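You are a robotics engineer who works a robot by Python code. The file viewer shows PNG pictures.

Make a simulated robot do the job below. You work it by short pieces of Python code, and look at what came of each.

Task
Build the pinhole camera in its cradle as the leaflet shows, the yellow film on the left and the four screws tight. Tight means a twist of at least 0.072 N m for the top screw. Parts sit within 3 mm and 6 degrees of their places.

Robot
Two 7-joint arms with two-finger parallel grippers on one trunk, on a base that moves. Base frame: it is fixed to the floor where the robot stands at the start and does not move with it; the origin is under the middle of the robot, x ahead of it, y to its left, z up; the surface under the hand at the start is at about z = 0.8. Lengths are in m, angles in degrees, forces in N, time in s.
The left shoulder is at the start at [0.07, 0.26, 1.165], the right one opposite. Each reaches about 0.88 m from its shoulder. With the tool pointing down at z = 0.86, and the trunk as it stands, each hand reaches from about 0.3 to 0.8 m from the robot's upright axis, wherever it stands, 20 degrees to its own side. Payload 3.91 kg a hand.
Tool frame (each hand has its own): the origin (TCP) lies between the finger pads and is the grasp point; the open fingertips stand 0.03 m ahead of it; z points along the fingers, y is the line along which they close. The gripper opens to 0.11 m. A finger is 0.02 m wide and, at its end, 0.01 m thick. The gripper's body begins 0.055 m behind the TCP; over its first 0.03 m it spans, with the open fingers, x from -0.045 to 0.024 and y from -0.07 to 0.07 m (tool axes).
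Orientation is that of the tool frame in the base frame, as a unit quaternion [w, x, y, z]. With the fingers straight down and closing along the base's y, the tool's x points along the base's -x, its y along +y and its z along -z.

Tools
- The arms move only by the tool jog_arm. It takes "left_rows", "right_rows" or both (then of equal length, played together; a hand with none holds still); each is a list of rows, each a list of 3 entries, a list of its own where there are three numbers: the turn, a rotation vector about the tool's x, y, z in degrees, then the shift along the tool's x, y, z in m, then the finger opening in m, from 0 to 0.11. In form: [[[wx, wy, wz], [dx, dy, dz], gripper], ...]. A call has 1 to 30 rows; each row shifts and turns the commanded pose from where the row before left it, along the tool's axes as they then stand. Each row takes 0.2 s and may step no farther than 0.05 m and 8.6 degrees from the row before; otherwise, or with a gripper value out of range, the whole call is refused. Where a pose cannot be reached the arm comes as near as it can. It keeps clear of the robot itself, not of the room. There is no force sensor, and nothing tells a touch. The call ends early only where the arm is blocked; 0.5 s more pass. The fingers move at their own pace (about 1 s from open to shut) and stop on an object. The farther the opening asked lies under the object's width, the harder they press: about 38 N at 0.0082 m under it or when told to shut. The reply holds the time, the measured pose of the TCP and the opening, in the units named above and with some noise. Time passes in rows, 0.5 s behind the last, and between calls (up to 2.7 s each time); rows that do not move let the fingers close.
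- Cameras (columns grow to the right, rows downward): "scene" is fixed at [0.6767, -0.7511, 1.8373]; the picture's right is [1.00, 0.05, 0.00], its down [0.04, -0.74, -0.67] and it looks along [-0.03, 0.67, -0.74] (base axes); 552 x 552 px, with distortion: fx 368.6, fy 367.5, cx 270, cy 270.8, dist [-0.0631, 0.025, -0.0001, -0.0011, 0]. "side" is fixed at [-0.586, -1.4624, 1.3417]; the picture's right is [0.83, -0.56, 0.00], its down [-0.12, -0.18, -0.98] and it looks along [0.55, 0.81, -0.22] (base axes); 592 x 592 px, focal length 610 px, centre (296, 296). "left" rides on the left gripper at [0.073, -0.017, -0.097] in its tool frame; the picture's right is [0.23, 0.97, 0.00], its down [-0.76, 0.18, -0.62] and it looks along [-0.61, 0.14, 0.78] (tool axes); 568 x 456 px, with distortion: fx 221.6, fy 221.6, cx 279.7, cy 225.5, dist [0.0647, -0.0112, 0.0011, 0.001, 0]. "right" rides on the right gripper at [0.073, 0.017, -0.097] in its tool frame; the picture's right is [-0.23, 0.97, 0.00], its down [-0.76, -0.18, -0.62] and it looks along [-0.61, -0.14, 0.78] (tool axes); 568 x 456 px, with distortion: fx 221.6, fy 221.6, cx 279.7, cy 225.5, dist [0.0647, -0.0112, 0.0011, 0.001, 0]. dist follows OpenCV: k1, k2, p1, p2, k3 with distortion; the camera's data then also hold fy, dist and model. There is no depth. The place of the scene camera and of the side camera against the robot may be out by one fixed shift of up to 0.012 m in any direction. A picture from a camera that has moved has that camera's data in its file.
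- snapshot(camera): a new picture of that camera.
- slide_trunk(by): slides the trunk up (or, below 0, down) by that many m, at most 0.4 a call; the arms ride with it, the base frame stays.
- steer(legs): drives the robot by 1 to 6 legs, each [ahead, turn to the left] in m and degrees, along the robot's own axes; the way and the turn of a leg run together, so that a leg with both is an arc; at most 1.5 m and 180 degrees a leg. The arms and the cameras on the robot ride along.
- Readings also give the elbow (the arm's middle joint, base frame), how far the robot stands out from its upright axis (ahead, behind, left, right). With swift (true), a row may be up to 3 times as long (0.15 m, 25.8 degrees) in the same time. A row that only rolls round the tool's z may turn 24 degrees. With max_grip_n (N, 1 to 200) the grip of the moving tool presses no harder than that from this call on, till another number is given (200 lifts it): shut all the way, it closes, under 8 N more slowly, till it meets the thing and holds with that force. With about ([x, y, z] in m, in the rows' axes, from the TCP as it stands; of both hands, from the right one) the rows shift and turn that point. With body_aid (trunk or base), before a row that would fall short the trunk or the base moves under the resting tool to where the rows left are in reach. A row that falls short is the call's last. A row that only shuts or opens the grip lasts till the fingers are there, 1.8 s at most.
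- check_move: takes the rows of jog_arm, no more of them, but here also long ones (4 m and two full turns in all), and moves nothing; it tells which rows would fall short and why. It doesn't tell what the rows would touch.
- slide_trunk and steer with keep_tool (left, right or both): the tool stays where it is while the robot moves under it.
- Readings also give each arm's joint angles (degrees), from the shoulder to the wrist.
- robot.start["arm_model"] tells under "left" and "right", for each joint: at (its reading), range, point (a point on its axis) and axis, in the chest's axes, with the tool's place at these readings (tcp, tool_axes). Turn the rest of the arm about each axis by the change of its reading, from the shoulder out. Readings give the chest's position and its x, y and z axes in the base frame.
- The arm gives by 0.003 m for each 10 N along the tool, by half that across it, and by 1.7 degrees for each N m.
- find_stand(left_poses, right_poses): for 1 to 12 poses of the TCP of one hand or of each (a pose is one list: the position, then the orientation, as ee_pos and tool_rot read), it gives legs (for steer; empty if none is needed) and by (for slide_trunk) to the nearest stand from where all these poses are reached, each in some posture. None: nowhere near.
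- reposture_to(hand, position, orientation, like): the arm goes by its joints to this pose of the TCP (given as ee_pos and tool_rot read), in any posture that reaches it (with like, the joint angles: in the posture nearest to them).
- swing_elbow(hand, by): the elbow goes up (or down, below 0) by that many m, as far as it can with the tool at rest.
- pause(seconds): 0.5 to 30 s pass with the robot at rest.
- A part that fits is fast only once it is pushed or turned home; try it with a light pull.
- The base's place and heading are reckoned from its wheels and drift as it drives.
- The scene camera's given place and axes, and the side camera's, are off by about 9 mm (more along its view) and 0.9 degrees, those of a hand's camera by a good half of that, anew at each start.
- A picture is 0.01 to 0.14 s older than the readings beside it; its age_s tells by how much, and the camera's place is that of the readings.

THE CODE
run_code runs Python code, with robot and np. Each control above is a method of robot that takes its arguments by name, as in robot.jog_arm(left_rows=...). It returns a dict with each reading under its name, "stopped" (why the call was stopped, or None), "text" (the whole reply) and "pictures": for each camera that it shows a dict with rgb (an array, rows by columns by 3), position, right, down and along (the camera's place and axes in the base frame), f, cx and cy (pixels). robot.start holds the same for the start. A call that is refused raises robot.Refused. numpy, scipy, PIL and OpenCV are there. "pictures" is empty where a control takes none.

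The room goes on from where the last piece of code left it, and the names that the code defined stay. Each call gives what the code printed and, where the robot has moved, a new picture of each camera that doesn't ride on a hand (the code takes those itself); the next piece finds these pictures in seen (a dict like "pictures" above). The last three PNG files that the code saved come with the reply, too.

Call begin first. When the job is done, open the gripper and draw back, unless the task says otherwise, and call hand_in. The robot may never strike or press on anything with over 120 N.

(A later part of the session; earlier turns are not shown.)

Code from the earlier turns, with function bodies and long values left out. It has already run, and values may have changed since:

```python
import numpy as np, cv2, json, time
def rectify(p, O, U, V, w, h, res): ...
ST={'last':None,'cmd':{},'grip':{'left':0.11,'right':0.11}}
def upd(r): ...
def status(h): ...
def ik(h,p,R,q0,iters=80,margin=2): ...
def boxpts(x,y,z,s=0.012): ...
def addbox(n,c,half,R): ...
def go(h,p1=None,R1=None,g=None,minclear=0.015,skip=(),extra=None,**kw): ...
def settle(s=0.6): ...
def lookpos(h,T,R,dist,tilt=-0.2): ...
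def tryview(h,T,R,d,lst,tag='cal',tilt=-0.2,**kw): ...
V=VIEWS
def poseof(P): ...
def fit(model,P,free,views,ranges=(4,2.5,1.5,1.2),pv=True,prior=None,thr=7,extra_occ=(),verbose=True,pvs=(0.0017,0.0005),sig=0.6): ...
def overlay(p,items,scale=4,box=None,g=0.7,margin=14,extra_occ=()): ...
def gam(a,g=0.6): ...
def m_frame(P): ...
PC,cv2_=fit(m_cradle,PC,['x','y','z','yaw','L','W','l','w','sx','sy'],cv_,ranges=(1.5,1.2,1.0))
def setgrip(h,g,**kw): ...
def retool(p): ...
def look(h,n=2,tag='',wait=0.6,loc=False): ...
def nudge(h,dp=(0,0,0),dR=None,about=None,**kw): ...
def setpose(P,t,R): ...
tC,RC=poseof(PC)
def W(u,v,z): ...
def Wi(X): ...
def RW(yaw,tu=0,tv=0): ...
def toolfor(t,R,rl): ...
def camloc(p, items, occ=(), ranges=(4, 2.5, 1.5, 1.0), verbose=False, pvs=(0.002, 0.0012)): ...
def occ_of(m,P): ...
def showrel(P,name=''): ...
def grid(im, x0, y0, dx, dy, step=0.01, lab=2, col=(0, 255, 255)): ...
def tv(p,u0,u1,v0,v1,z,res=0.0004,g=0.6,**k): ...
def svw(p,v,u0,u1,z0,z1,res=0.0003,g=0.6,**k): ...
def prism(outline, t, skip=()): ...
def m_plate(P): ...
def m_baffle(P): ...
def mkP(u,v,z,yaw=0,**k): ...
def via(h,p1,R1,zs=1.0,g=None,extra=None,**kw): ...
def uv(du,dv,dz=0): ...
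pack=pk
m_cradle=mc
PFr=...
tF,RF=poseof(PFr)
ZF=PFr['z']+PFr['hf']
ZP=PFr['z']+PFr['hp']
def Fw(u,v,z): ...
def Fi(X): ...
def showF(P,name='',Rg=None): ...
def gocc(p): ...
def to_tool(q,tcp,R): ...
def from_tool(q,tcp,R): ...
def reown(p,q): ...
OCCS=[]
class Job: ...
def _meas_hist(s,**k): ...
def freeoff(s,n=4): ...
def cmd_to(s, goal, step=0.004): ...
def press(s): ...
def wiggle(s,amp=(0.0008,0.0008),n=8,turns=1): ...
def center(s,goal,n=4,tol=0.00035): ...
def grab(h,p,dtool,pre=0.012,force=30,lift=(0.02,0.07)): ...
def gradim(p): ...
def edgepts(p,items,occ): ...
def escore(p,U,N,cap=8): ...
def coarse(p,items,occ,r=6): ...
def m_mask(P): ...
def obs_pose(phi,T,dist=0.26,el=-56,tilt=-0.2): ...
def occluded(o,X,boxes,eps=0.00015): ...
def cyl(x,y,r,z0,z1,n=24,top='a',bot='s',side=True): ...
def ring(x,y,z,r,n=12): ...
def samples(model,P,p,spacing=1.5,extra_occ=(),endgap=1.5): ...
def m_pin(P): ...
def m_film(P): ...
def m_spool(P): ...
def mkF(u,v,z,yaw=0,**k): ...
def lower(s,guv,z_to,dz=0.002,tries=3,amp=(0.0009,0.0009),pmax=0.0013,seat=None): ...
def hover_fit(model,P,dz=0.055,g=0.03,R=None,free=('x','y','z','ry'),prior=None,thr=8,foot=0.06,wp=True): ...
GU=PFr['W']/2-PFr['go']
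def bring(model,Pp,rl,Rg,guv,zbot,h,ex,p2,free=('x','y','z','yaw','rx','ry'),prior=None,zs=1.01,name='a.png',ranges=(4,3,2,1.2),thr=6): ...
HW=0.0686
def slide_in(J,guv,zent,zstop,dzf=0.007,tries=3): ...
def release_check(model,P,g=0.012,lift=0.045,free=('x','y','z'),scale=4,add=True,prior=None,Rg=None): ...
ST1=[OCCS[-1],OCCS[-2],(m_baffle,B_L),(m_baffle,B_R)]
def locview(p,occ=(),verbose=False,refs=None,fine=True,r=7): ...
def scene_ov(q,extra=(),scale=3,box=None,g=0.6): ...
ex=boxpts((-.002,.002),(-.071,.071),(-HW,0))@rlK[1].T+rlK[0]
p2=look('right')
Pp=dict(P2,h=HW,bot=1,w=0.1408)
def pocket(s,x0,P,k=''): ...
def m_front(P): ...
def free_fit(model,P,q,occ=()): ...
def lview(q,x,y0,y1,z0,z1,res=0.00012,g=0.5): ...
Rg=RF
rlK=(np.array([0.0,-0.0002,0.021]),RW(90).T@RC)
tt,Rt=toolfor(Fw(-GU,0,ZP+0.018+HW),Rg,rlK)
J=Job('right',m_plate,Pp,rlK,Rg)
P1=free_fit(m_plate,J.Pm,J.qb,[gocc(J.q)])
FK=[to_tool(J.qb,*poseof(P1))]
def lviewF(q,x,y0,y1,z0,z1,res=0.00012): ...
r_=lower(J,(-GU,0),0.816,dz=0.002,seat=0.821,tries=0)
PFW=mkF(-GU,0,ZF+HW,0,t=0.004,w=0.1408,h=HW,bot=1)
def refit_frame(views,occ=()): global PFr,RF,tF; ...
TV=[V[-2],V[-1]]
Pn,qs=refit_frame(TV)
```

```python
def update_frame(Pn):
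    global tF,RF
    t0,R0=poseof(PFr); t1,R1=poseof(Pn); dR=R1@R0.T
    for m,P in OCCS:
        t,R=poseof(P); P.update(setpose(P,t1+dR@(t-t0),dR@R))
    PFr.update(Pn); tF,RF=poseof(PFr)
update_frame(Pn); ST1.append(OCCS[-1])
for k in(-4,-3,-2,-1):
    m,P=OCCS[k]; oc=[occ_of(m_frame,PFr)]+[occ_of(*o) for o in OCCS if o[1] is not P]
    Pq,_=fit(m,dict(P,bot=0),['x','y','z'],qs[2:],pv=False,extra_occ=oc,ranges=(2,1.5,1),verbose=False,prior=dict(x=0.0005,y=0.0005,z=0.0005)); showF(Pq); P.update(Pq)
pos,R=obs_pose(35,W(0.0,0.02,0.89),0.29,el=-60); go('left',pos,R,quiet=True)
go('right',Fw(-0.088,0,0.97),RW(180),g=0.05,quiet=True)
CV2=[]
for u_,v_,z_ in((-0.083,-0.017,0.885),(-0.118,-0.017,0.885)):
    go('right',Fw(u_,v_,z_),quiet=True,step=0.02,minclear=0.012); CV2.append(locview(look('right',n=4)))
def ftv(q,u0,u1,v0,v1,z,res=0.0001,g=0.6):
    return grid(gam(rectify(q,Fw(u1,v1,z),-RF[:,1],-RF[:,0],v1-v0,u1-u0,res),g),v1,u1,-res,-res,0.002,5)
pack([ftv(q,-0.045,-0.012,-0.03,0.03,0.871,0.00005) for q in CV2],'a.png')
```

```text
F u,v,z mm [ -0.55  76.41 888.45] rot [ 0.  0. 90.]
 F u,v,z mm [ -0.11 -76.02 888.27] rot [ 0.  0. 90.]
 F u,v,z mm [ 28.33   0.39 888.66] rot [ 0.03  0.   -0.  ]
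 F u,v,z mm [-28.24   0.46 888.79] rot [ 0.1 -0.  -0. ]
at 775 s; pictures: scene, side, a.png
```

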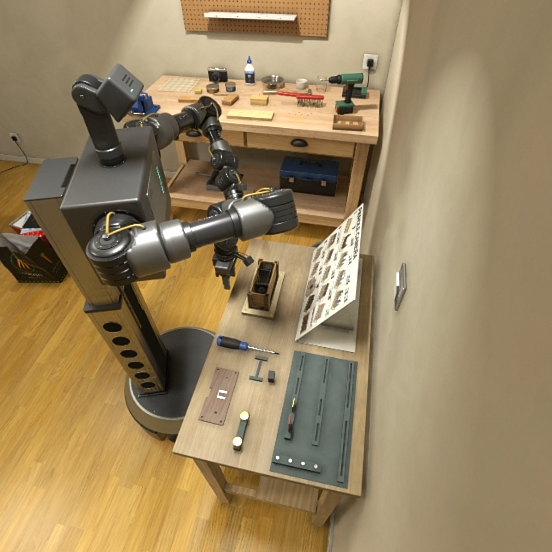

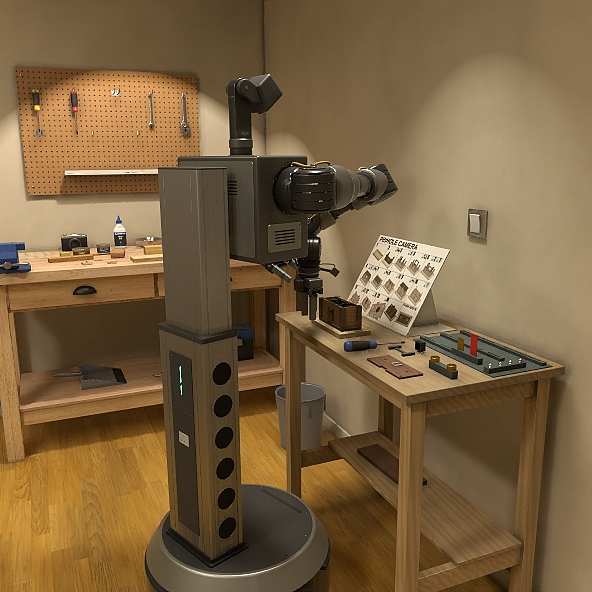

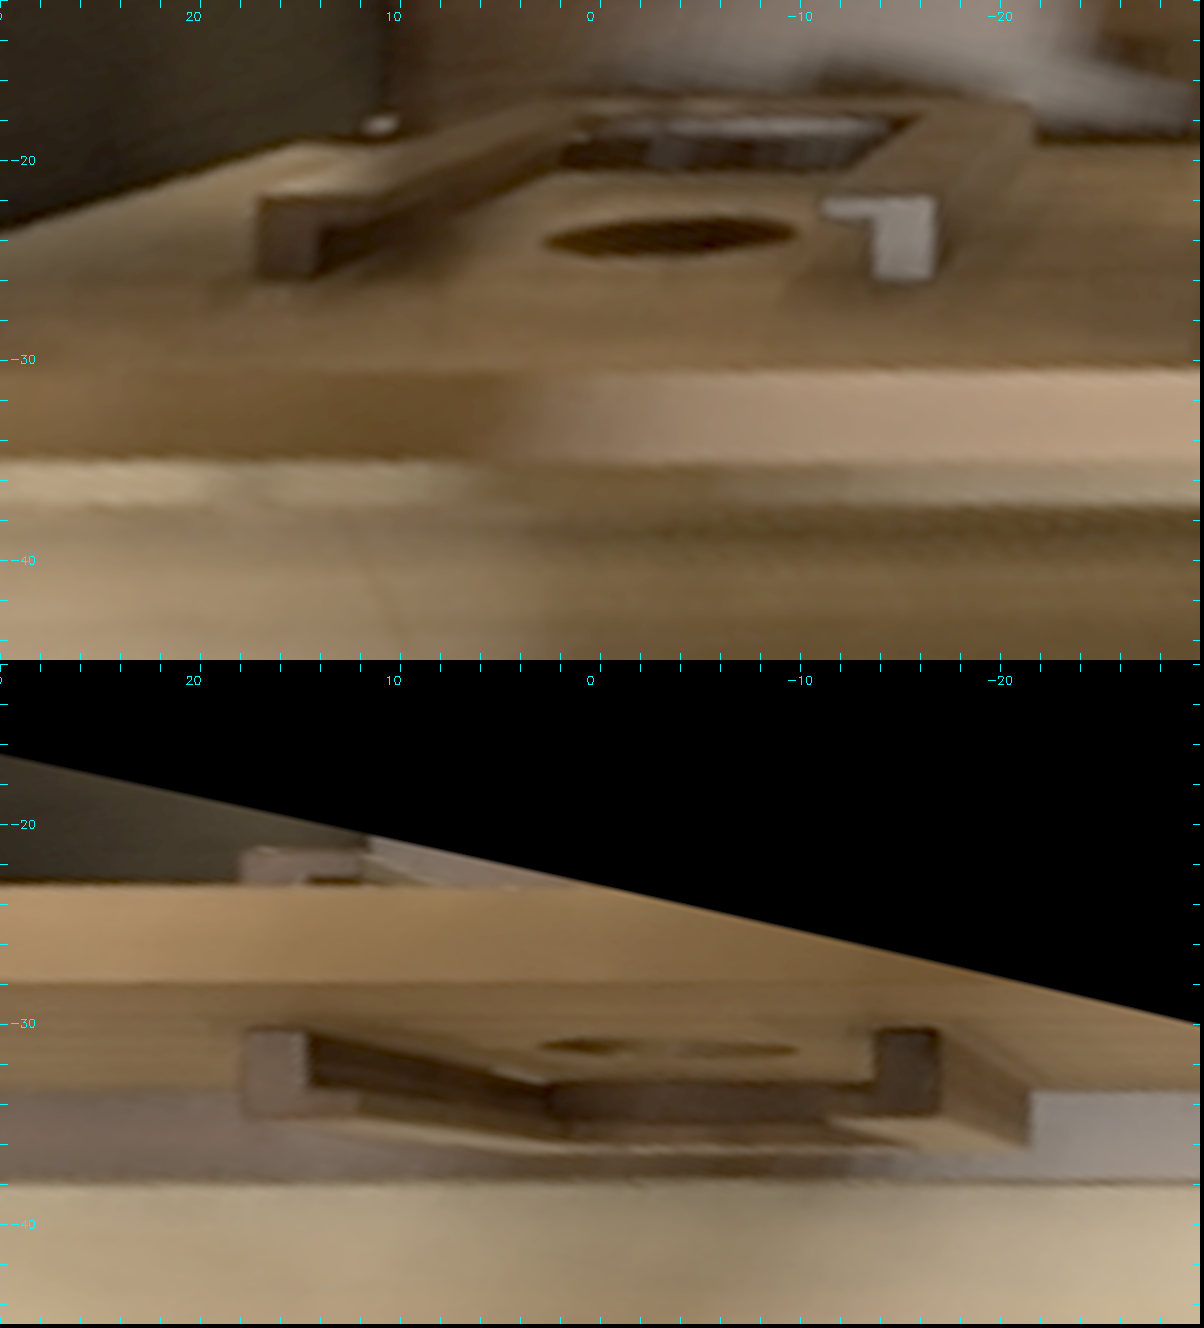

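```python
go('right',Fw(-0.1,-0.03,0.985),quiet=True,step=0.03)
rv=[V[i] for i in(111,112,116,117,118,119,120,221,223)]
P=mkP(0.1745,-0.3965,0.8525,t=0.002,w=0.026,h=0.03)
P,_=fit(m_plate,P,['x','y','z'],rv,ranges=(5,4,3),verbose=False,pvs=(0.002,0.0012),thr=10)
PBr,qs=fit(m_plate,P,['x','y','z','ry','w','t'],rv,ranges=(3,2,1.5,1),pvs=(0.002,0.0012),thr=10); showrel(PBr)
im=[overlay(x,[(m_plate,PBr)],5) for x in qs[4:8]]
P=mkP(0.172,-0.452,0.878,t=0.002,w=0.026,h=0.055,sil=1); P['ry']=-3
P,_=fit(m_plate,P,['x','y','z','ry'],rv,ranges=(6,5,4,3),verbose=False,pvs=(0.002,0.0012),thr=10)
PSh,qs=fit(m_plate,P,['x','y','z','ry','w','t'],rv,ranges=(3,2,1.5,1),pvs=(0.002,0.0012),thr=10); showrel(PSh)
im+=[overlay(x,[(m_plate,PSh)],4) for x in qs[4:8]]
pack(im,'a.png')
```

```text
fit n [47, 33, 65, 46, 26, 92, 67, 90, 56] med px 0.058
  x=709.98(0.47)  y=-353.51(0.46)  z=850.86(0.89)  ry=-0.35(0.46)  w=26.36(0.15)  t=-0.00(0.06)
 u,v,z mm [ 175.27 -395.22  850.86] rot [-0.   -0.35  0.  ]
fit n [67, 42, 43, 53, 0, 125, 100, 196, 46] med px 0.117
  x=699.82(0.48)  y=-408.15(0.54)  z=876.58(0.91)  ry=-0.28(0.16)  w=26.39(0.14)  t=0.62(0.13)
 u,v,z mm [ 174.94 -450.79  876.58] rot [ 0.   -0.28  0.  ]
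at 776 s; pictures: scene, side, a.png
```

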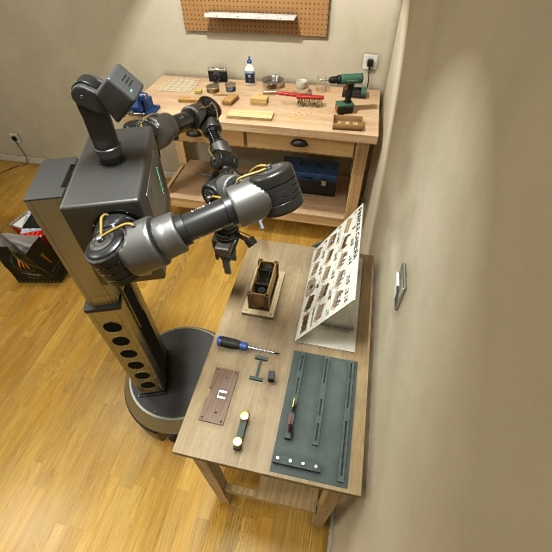

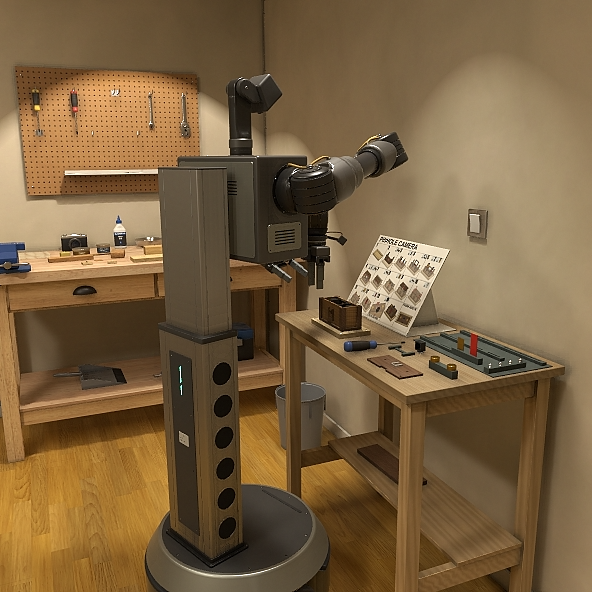

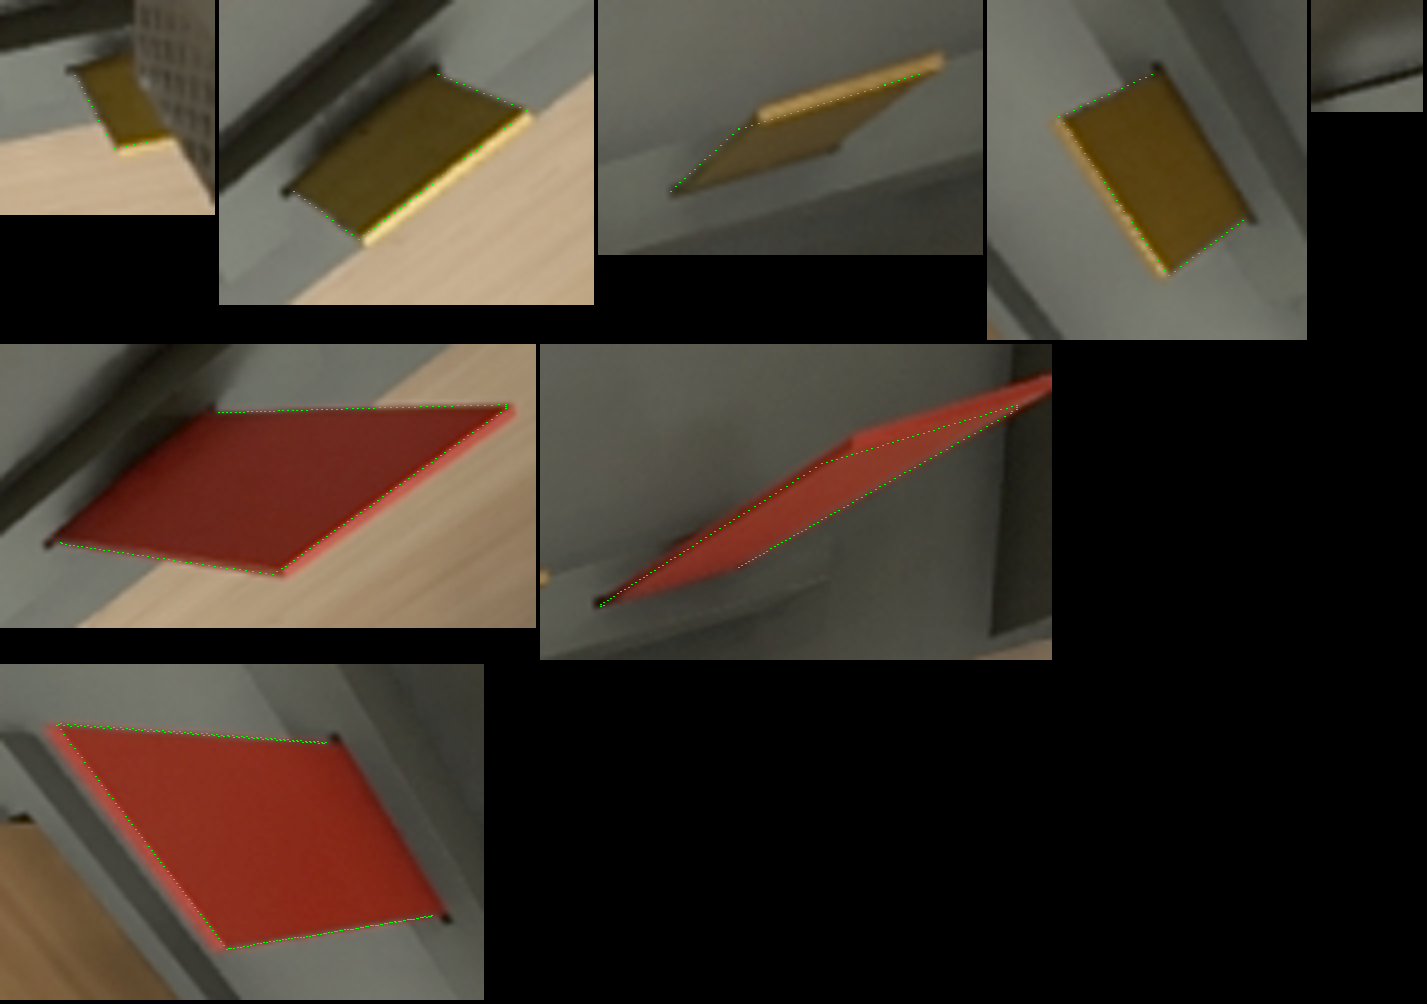

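```python
PBr=mkP(0.1752,-0.3955,0.8520,t=0.002,w=0.0265,h=0.03)
addbox('rack',W(0.25,-0.385,0.81),[0.105,0.185,0.013],RC); addbox('red',W(0.175,-0.451,0.84),[0.003,0.015,0.04],RC)
p,P2,top,ft=hover_fit(m_plate,PBr,dz=0.05,g=0.025,free=('x','y','z'),prior=dict(z=0.0015),foot=0.03)
pack([overlay(p,[(m_plate,P2)],6,box=(230,80,350,220))],'a.png')
```

```text
fit n [66] med px 0.191
  x=708.67(0.30)  y=-352.16(0.72)  z=851.67(1.42)
top in tool [-0.8691  0.1889 46.0479] foot [-0.8765  0.0632 76.0476]
at 782 s; pictures: scene, side, a.png
```

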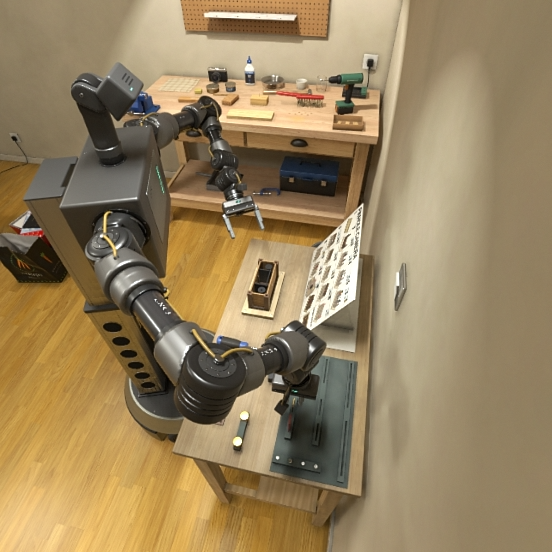

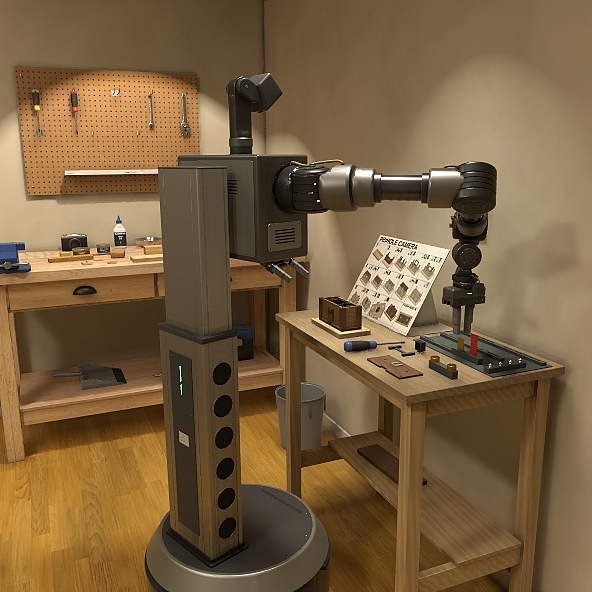

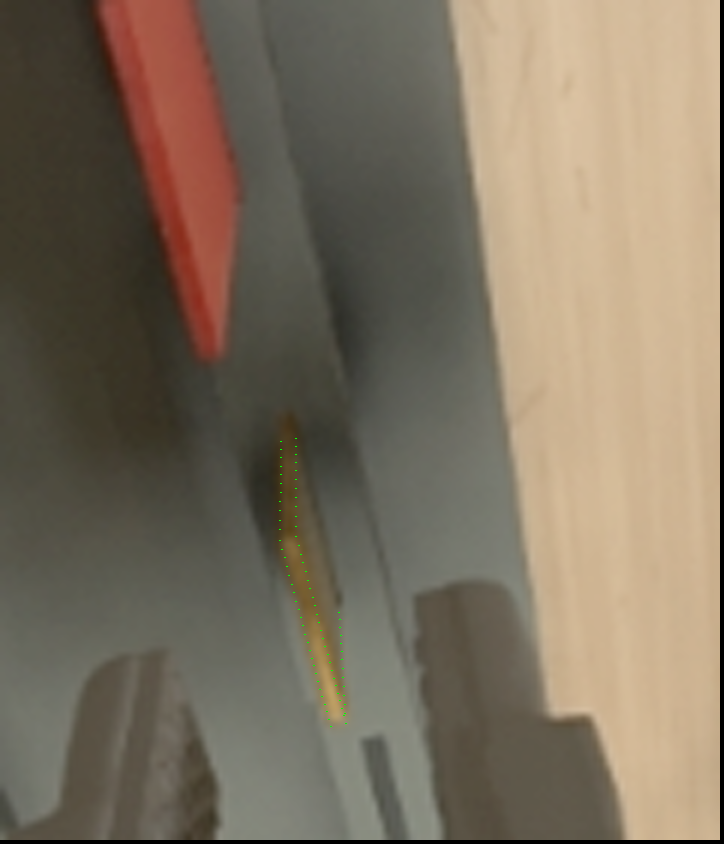

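```python
a,p2=grab('right',p,(top[0],ft[1]+0.0002,top[2]-0.0225),pre=0.01,force=30,lift=(0.015,0.10))
pos,R=obs_pose(50,W(-0.02,0,0.89),0.235,el=-60); print(Wi(pos)); go('left',pos,R,quiet=True)
HBr=0.040; Rg=RF; rlb=(np.array([0.0,-0.0002,0.0225]),RW(90).T@RC)
Pp=dict(P2,h=HBr,bot=1)
ex=boxpts((-.002,.002),(-.014,.014),(-HBr,0))@rlb[1].T+rlb[0]
tt,Rt=toolfor(Fw(-0.0235,0,ZP+0.018+HBr),Rg,rlb)
go('right',[tt[0],tt[1],1.0],Rt,quiet=True,extra=ex)
go('right',tt,Rt,skip=('frame',),extra=ex,step=0.02,quiet=True)
J=Job('right',m_plate,Pp,rlb,Rg); J.pt=np.array([0,0,-HBr]); J.meas()
J.observe(name=None)
pack([scene_ov(J.q,[(m_plate,J.Pm)],4,box=(200,40,380,240)),scene_ov(J.qb,[(m_plate,J.Pm)],4,box=(190,20,380,240))],'a.png')
```

```text
opening 0.0007 0.0006
[-0.1237  0.0769  0.9333]
 pt [-22.72   1.19 904.12] rot [ 0.16  0.88 -0.31] vis-cmd [ 1.74  1.01 -2.47]
at 793 s; pictures: scene, side, a.png
```

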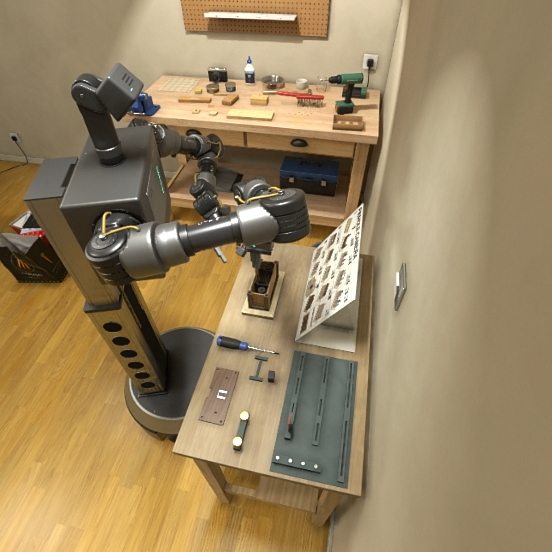

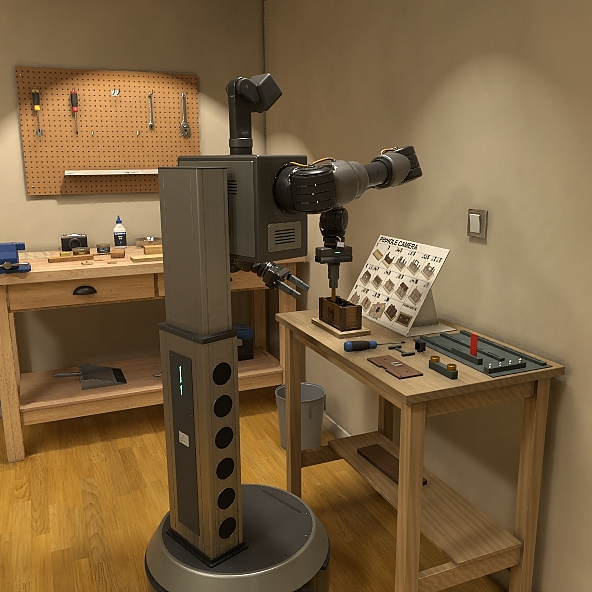

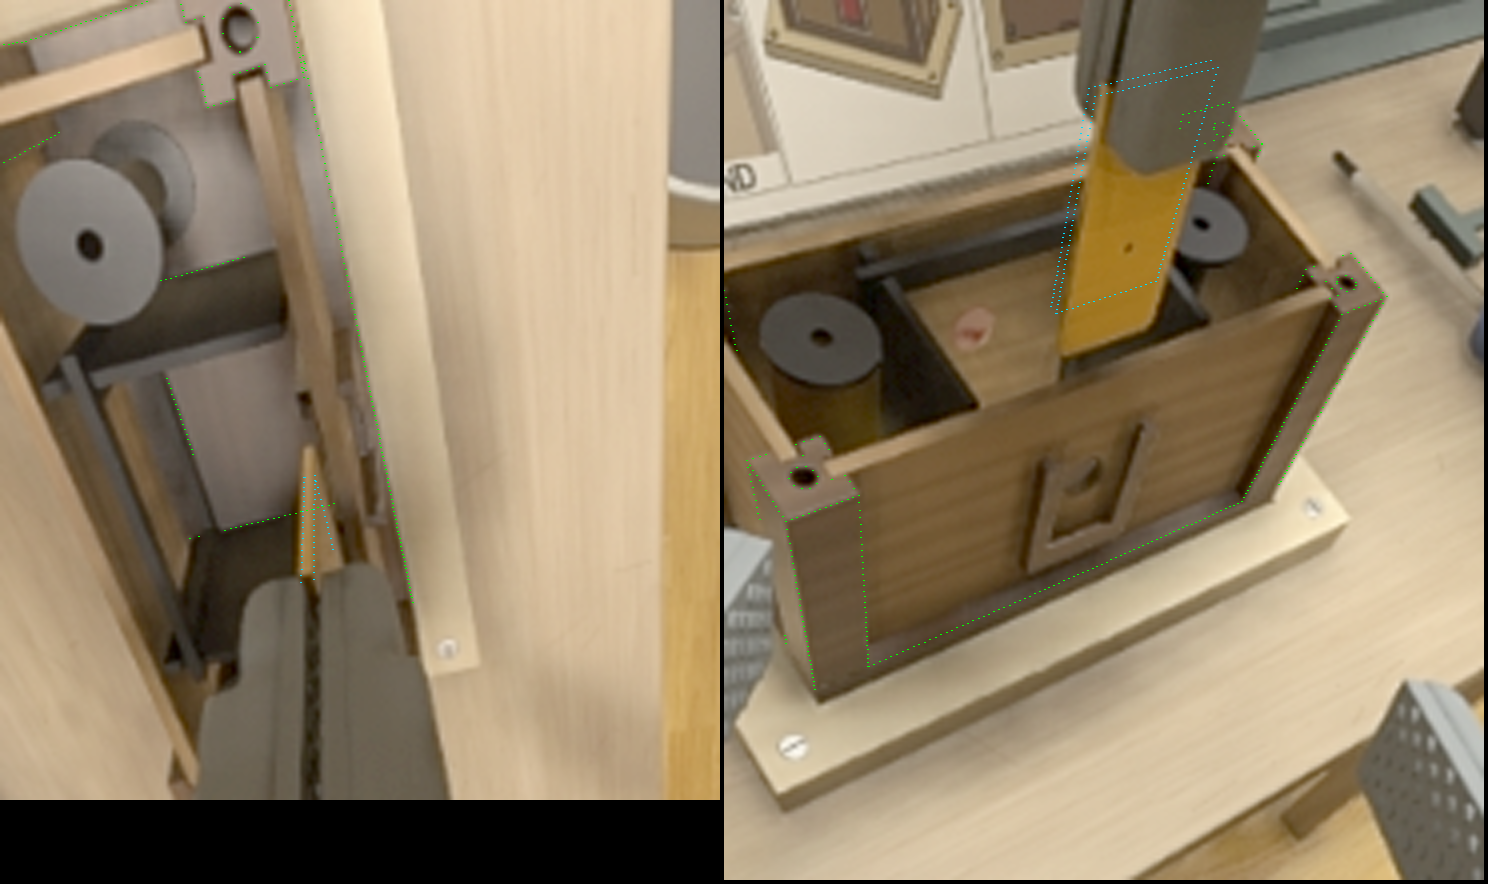

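```python
t,R=poseof(J.Pm); J.Pm=setpose(dict(J.Pm,h=0.049),t+uv(0,-0.002,0),R)
J.observe(['x','y','z','rx','ry','h'],extra=[p2],prior=dict(x=0.001,y=0.002,z=0.002,rx=0.7,ry=0.5),ranges=(4,3,2),name=None,thr=8)
J.observe(['x','y','z','yaw','rx','ry','h','w'],extra=[p2],prior=dict(x=0.001,y=0.001,z=0.001,yaw=0.3,rx=0.7,ry=0.5,w=0.0005),ranges=(2,1.5,1),scale=8,margin=12,thr=8)
```

```text
fit n [62, 107, 62] med px 0.176
  x=585.48(0.10)  y=69.78(0.19)  z=945.87(0.63)  rx=-0.09(0.33)  ry=0.96(0.14)  h=53.63(0.68)
refit pt [-22.89  -1.14 905.88] rot [-0.09  0.96 -0.31] in tool [ 2.15 -0.07 20.74]
fit n [59, 93, 58] med px 0.14
  x=585.51(0.12)  y=69.81(0.20)  z=945.88(0.60)  yaw=-10.49(0.27)  rx=-0.12(0.33)  ry=0.92(0.17)  h=53.76(0.65)  w=26.37(0.20)
refit pt [-22.84  -1.13 905.89] rot [-0.12  0.92 -0.3 ] in tool [ 2.12 -0.09 20.73]
at 793 s; pictures: a.png
```

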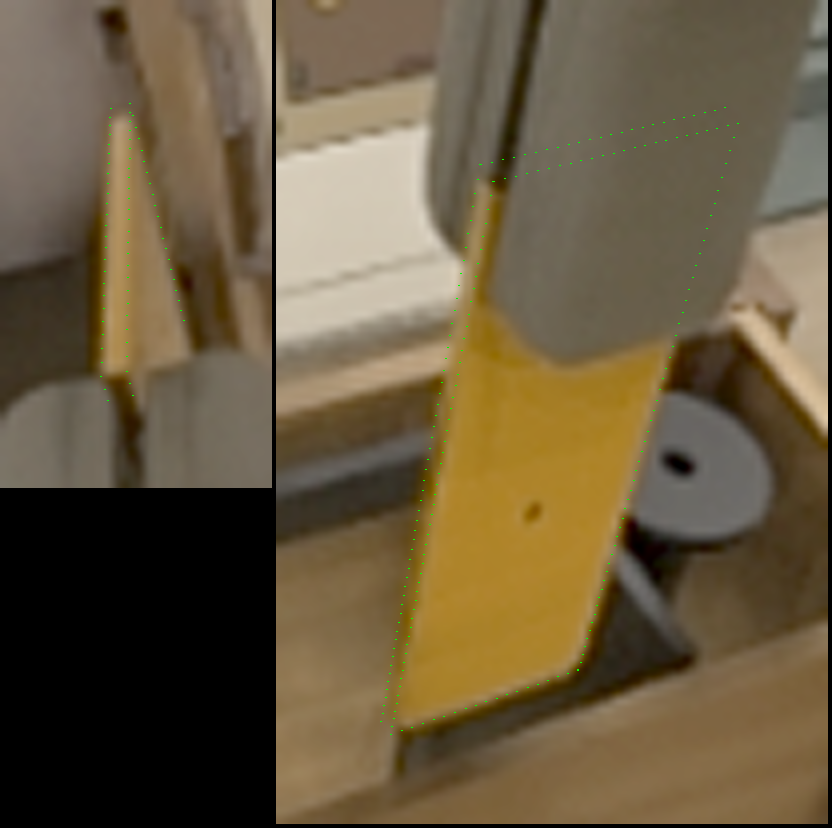

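```python
J.pt=np.array([0,0,-J.P['h']]); nudge('right',(0,0,0.002)); J.hist=[]; J.meas()
center(J,np.array([-0.0238,0.0003,0.8935]),3)
r_=lower(J,(-0.0238,0.0003),0.877,dz=0.006,tries=0,pmax=0.0018); print(r_)
assert r_=='reached'
J.hist=J.hist[-2:]; guv=np.array([-0.0246,0.0003])
center(J,np.r_[guv,0.8745],5,tol=0.0003)
r_=lower(J,guv,0.865,dz=0.002,tries=3,amp=(0.0006,0.0008)); print(r_)
J.observe(name=None)
pack([scene_ov(J.q,[(m_plate,J.Pm)],6,box=(230,90,350,220)),scene_ov(J.qb,[(m_plate,J.Pm)],5,box=(210,50,360,220))],'a.png')
```

```text
pt [-22.94  -1.23 893.99] rot [-0.11  0.9  -0.29] vis-cmd [ 1.84  0.92 -2.61]
 pt [-23.61  -0.13 893.93] rot [ 0.11 -0.07  0.21] vis-cmd [ 1.93  0.34 -2.18]
 pt [-23.69   0.93 893.68] rot [ 0.07 -0.06  0.19] vis-cmd [ 2.04  1.03 -1.99]
 pt [-23.38   0.17 893.45] rot [ 0.12 -0.07  0.19] vis-cmd [ 2.39  0.5  -2.13]
  z cmd 887.4 pt [-23.32   0.91 887.91] rot [ 0.05 -0.05  0.19] press 0.46
  z cmd 881.4 pt [-24.35   0.95 881.09] rot [ 0.07 -0.05  0.18] press -0.35
  z cmd 876.5 pt [-23.75   0.67 875.77] rot [ 0.07 -0.07  0.16] press -0.73
reached
 pt [-24.75   0.59 874.82] rot [0.05 0.07 0.18] vis-cmd [ 1.88  1.44 -2.32]
  z cmd 872.8 pt [-24.67   0.75 873.56] rot [0.04 0.07 0.17] press 0.74
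  z cmd 871.1 pt [-25.08   0.53 871.93] rot [0.04 0.16 0.15] press 0.86
  z cmd 869.4 pt [-24.84  -0.09 870.4 ] rot [0.01 0.1  0.16] press 0.98
  z cmd 867.9 pt [-23.8    0.43 868.53] rot [ 0.05 -0.15  0.17] press 0.63
  z cmd 866.0 pt [-24.64   0.41 866.43] rot [0.05 0.02 0.17] press 0.40
  z cmd 864.5 pt [-24.56   0.54 865.19] rot [ 0.05 -0.03  0.18] press 0.69
reached
at 808 s; pictures: scene, side, a.png
```

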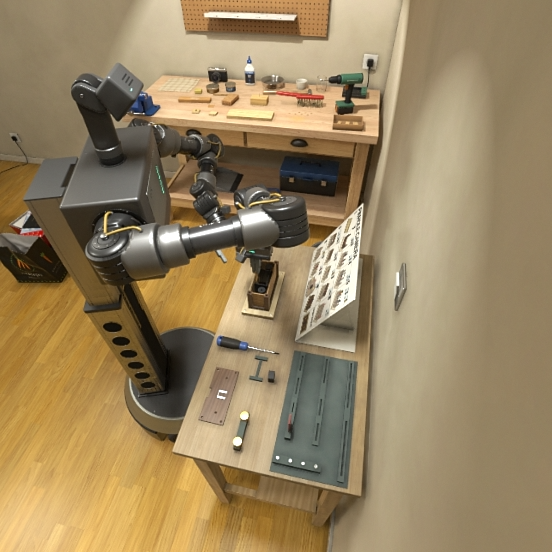

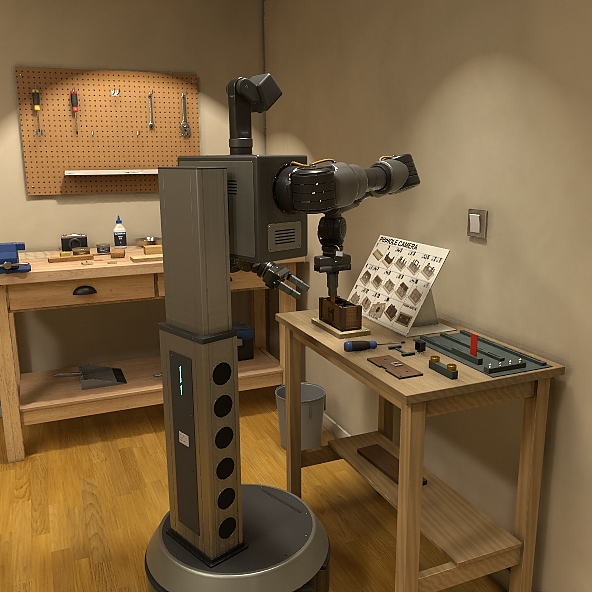

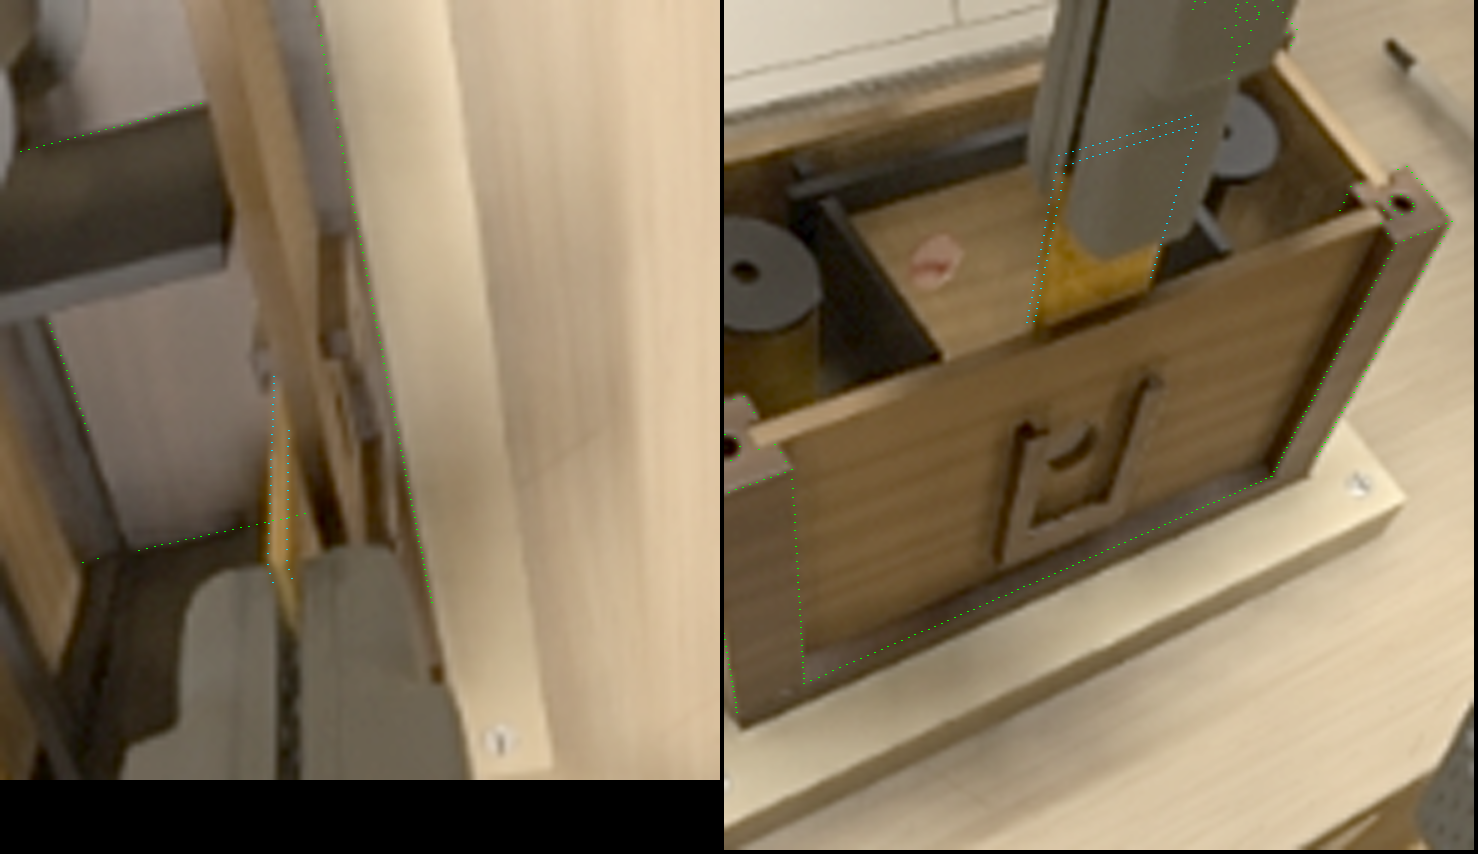

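```python
r_=lower(J,guv,0.8475,dz=0.005,tries=1,pmax=0.002); print(r_)
assert r_=='reached'
BR,im=release_check(m_plate,mkF(-0.0246,0.0003,0.8875,0,t=0.002,w=0.0264,h=0.016),g=0.01,free=('x','y','z'),scale=8,prior=dict(x=0.0005,y=0.0005,z=0.002))
go('right',Fw(-0.03,0,0.975),RW(180),g=0.05,quiet=True)
go('right',Fw(-0.045,0,0.935),quiet=True,minclear=0.008); q=locview(look('right',n=3))
pack(im+[gam(cv2.resize(q['rgb'][0:200,170:390],None,fx=5,fy=5,interpolation=cv2.INTER_CUBIC),0.6)],'a.png')
```

```text
z cmd 860.2 pt [-24.36   0.65 860.88] rot [ 0.02 -0.03  0.16] press 0.69
  z cmd 855.4 pt [-24.33   0.64 855.9 ] rot [-0.02 -0.02  0.17] press 0.52
  z cmd 850.4 pt [-24.12   0.12 851.2 ] rot [ 0.04 -0.12  0.14] press 0.80
  z cmd 847.0 pt [-24.09   0.28 846.8 ] rot [ 0.03 -0.09  0.15] press -0.20
reached
fit n [39, 14] med px 0.187
  x=584.55(0.16)  y=71.44(0.46)  z=886.26(0.29)
 F u,v,z mm [-23.43   0.4  886.26] rot [0. 0. 0.]
at 821 s; pictures: scene, side, a.png
```

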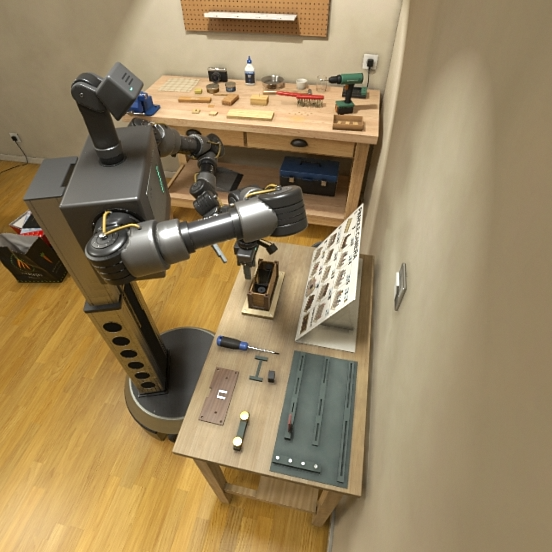

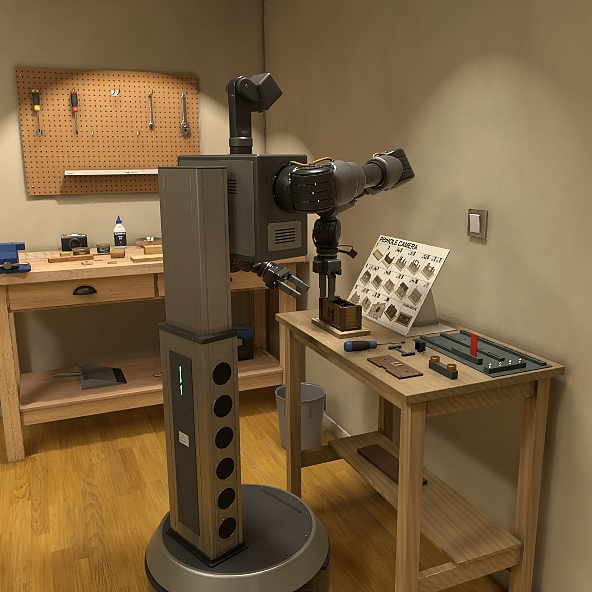

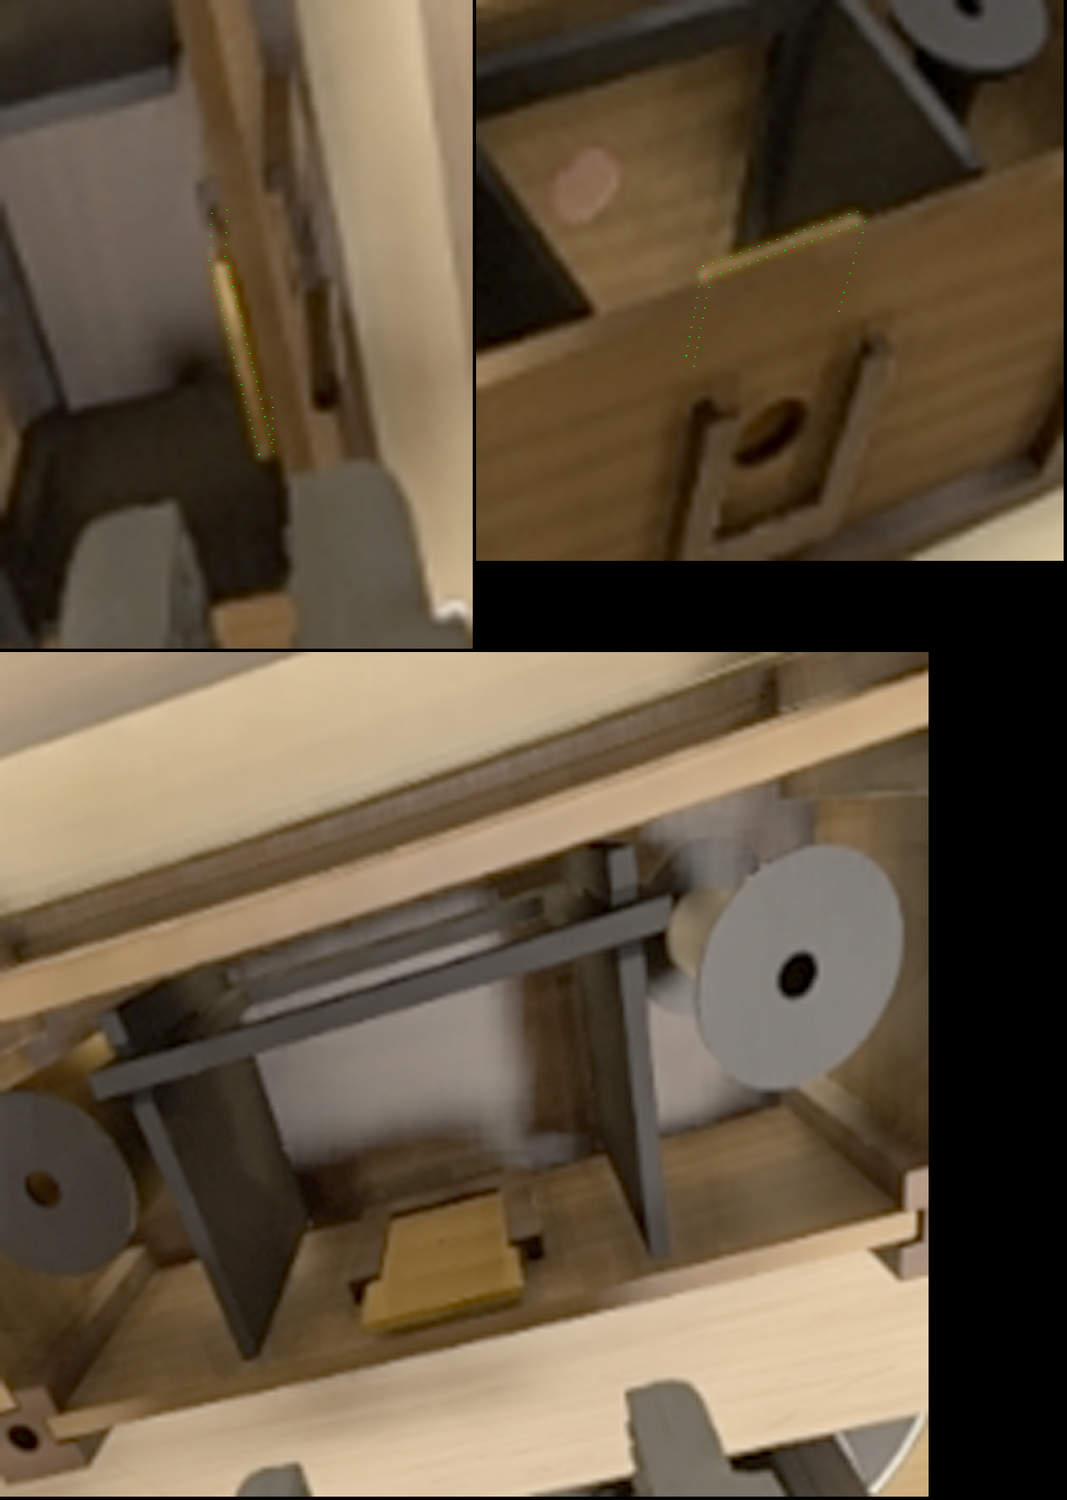

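```python
go('right',Fw(-0.04,-0.02,0.985),quiet=True,minclear=0.008)
addbox('small',W(0.06,-0.40,0.815),[0.055,0.15,0.03],RC)
go('right',W(0.0,-0.28,0.97),RW(120),g=0.1,quiet=True)
TP=[]
for T,R,d,tl in [(W(-0.04,-0.39,0.8),RW(90),0.23,-0.3),(W(-0.04,-0.39,0.8),RW(180),0.22,-0.3),(W(-0.04,-0.39,0.8),RW(270),0.22,-0.3)]:
    tryview('right',T,R,d,TP,tag='top',tilt=tl)
for p in TP: retool(p)
pack([tv(p,-0.09,0.01,-0.49,-0.29,0.802,0.00018,0.7) for p in TP],'a.png',1200)
```

```text
Traceback (most recent call last):
  File "code102", line 4, in <module>
    go('right',W(0.0,-0.28,0.97),RW(120),g=0.1,quiet=True)
    ~~^^^^^^^^^^^^^^^^^^^^^^^^^^^^^^^^^^^^^^^^^^^^^^^^^^^^
RuntimeError: right hand would fall short: row 6, 7 (row 6: joint 3, 4 at its end (1 is at the shoulder); short by 0.012 m and 3.0 degrees; the last pose is in reach with the trunk moved by 0.05 m; with body_aid the robot looks for a place from which the rows are in reach)
at 822 s; pictures: scene, side
```

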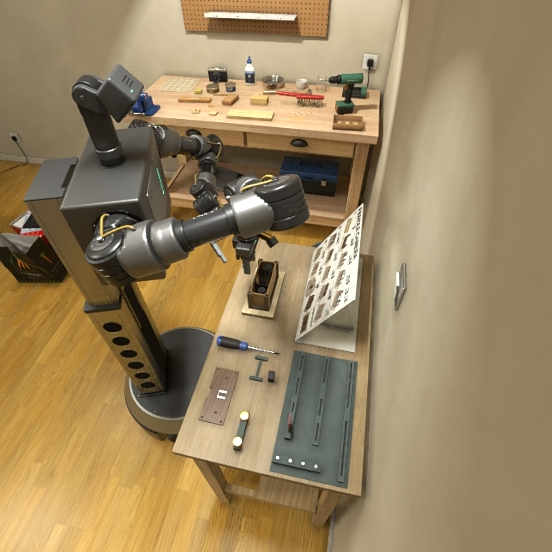

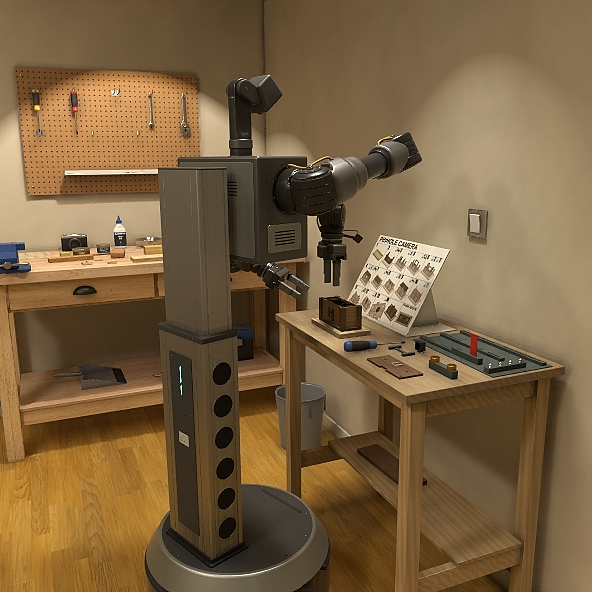

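```python
def chest():
    r=ST['last']; return np.array(r['chest position']),np.array(r['chest axes']).T
def ikw(h,p,R,q0=None,dz=0,iters=60,seeds=()):
    c,Rc=chest(); c=c+[0,0,dz]; q0=ST['last'][h+'_joint angles'] if q0 is None else q0
    best=None
    for s in [q0]+list(seeds):
        q,e=ik(h,Rc.T@(np.array(p)-c),Rc.T@R,s,iters)
        if best is None or e<best[1]-1e-4: best=(q,e)
    return best
print(chest()[0],ST['last']['trunk travel left (down, up)'])
for dz in(0,0.05,0.1,0.14):
    print(dz)
    for n,P,R in [('top hover',W(-0.04,-0.39,0.91),RW(90)),('top',W(-0.04,-0.39,0.828),RW(90)),('sd hover',W(-0.05,-0.222,0.91),RW(180)),('sd',W(-0.05,-0.222,0.828),RW(180)),('crad',W(0,0,0.92),RW(90)),('screw',W(0.26,-0.537,0.85),RW(90))]:
        q,e=ikw('right',P,R,[100,60,-125,130,-65,-10,60],dz); print('  ',n,q.round(0),round(e*1000,1))
```

```text
[0.1966 0.0352 1.2681] [-0.778, 0.162]
0
   top hover [ 106.   71. -145.  142.  -58.  -24.   81.] 19.1
   top [ 53.  73. -98. 135. -64. -37.  75.] 0.0
   sd hover [ 102.   19. -145.  142.  -44.  -26.   35.] 14.8
   sd [  75.   32. -121.  134.  -70.  -36.   30.] 0.0
   crad [  94.    3. -113.  110.  -67.   -4.  126.] 0.0
   screw [  74.   64. -100.   61.  -66.    5.   19.] 0.0
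0.05
   top hover [  63.   74. -103.  140.  -69.  -34.   82.] 0.0
   top [ 42.  70. -92. 126. -55. -40.  64.] 0.0
   sd hover [  81.   30. -123.  140.  -70.  -33.   37.] 0.0
   sd [  64.   35. -115.  125.  -69.  -40.   18.] 0.0
   crad [  86.    3. -113.  105.  -68.  -10.  121.] 0.0
   screw [ 66.  60. -97.  53. -61.   6.  17.] 0.0
0.1
   top hover [ 49.  72. -96. 132. -61. -38.  71.] 0.0
   top [ 34.  67. -90. 117. -47. -40.  55.] 0.0
   sd hover [  71.   33. -119.  131.  -70.  -38.   26.] 0.0
   sd [  52.   37. -106.  116.  -65.  -43.    4.] 0.0
   crad [  78.    4. -112.   98.  -69.  -16.  114.] 0.0
   screw [ 60.  53. -96.  42. -56.  10.  13.] 0.0
0.14
   top hover [ 40.  70. -92. 125. -54. -40.  63.] 0.0
   top [ 29.  63. -89. 110. -40. -39.  48.] 0.0
   sd hover [  62.   35. -113.  124.  -68.  -41.   16.] 0.0
   sd [ 44.  37. -99. 108. -61. -45.  -8.] 0.0
   crad [  71.    4. -110.   92.  -69.  -20.  108.] 0.0
   screw [  56.   46. -102.   27.  -51.   18.   12.] 0.0
at 822 s; pictures: none, as the robot has not moved
```

```python
nudge('left',uv(-0.01,0.03,0.03),step=0.02)
r=upd(robot.slide_trunk(by=0.075,keep_tool='both')); print(r['stopped'],r['chest position']); settle(0.6); status('left'); status('right')
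go('right',W(0.02,-0.2,0.96),RW(130),g=0.1,quiet=True)
go('right',W(0.0,-0.35,0.94),RW(90),quiet=True)
TP=[]
for T,R,d,tl in [(W(-0.04,-0.39,0.8),RW(90),0.225,-0.3),(W(-0.04,-0.39,0.8),RW(180),0.22,-0.35),(W(-0.04,-0.39,0.8),RW(250),0.22,-0.3)]:
    tryview('right',T,R,d,TP,tag='top',tilt=tl)
for p in TP: retool(p)
print(ST['last']['right_elbow'])
pack([tv(p,-0.09,0.01,-0.49,-0.29,0.802,0.0002,0.7) for p in TP],'a.png',1200)
```

```text
None [0.1966, 0.0338, 1.3411]
left t 825.2 pos [0.4981 0.1859 0.9523] err mm [  3.3  -9.5 -11. ] rot err [ 0.06 -0.35 -0.09] open 0.0998 J [35.6, 51.3, -100.9, 132.4, 16.6, -30.8, -146.0] stop None
right t 825.2 pos [0.566  0.0576 0.9853] err mm [1.4 3.3 0.3] rot err [-0.09  0.24 -0.13] open 0.0493 J [96.1, -0.2, -118.8, 118.0, -61.4, -7.4, 45.3] stop None
ok 470 [ 0.5046 -0.3027  0.9182] [76.5, 68.8, -123.9, 137.3, -58.1, -35.7, 79.6]
ok 471 [ 0.499  -0.3077  0.9102] [72.5, 69.1, -121.6, 135.7, -57.0, -36.8, -12.2]
ok 472 [ 0.4903 -0.3166  0.9134] [71.5, 72.3, -120.1, 137.7, -57.7, -37.6, -83.8]
[0.5027, -0.5323, 1.2859]
at 839 s; pictures: scene, side, a.png
```

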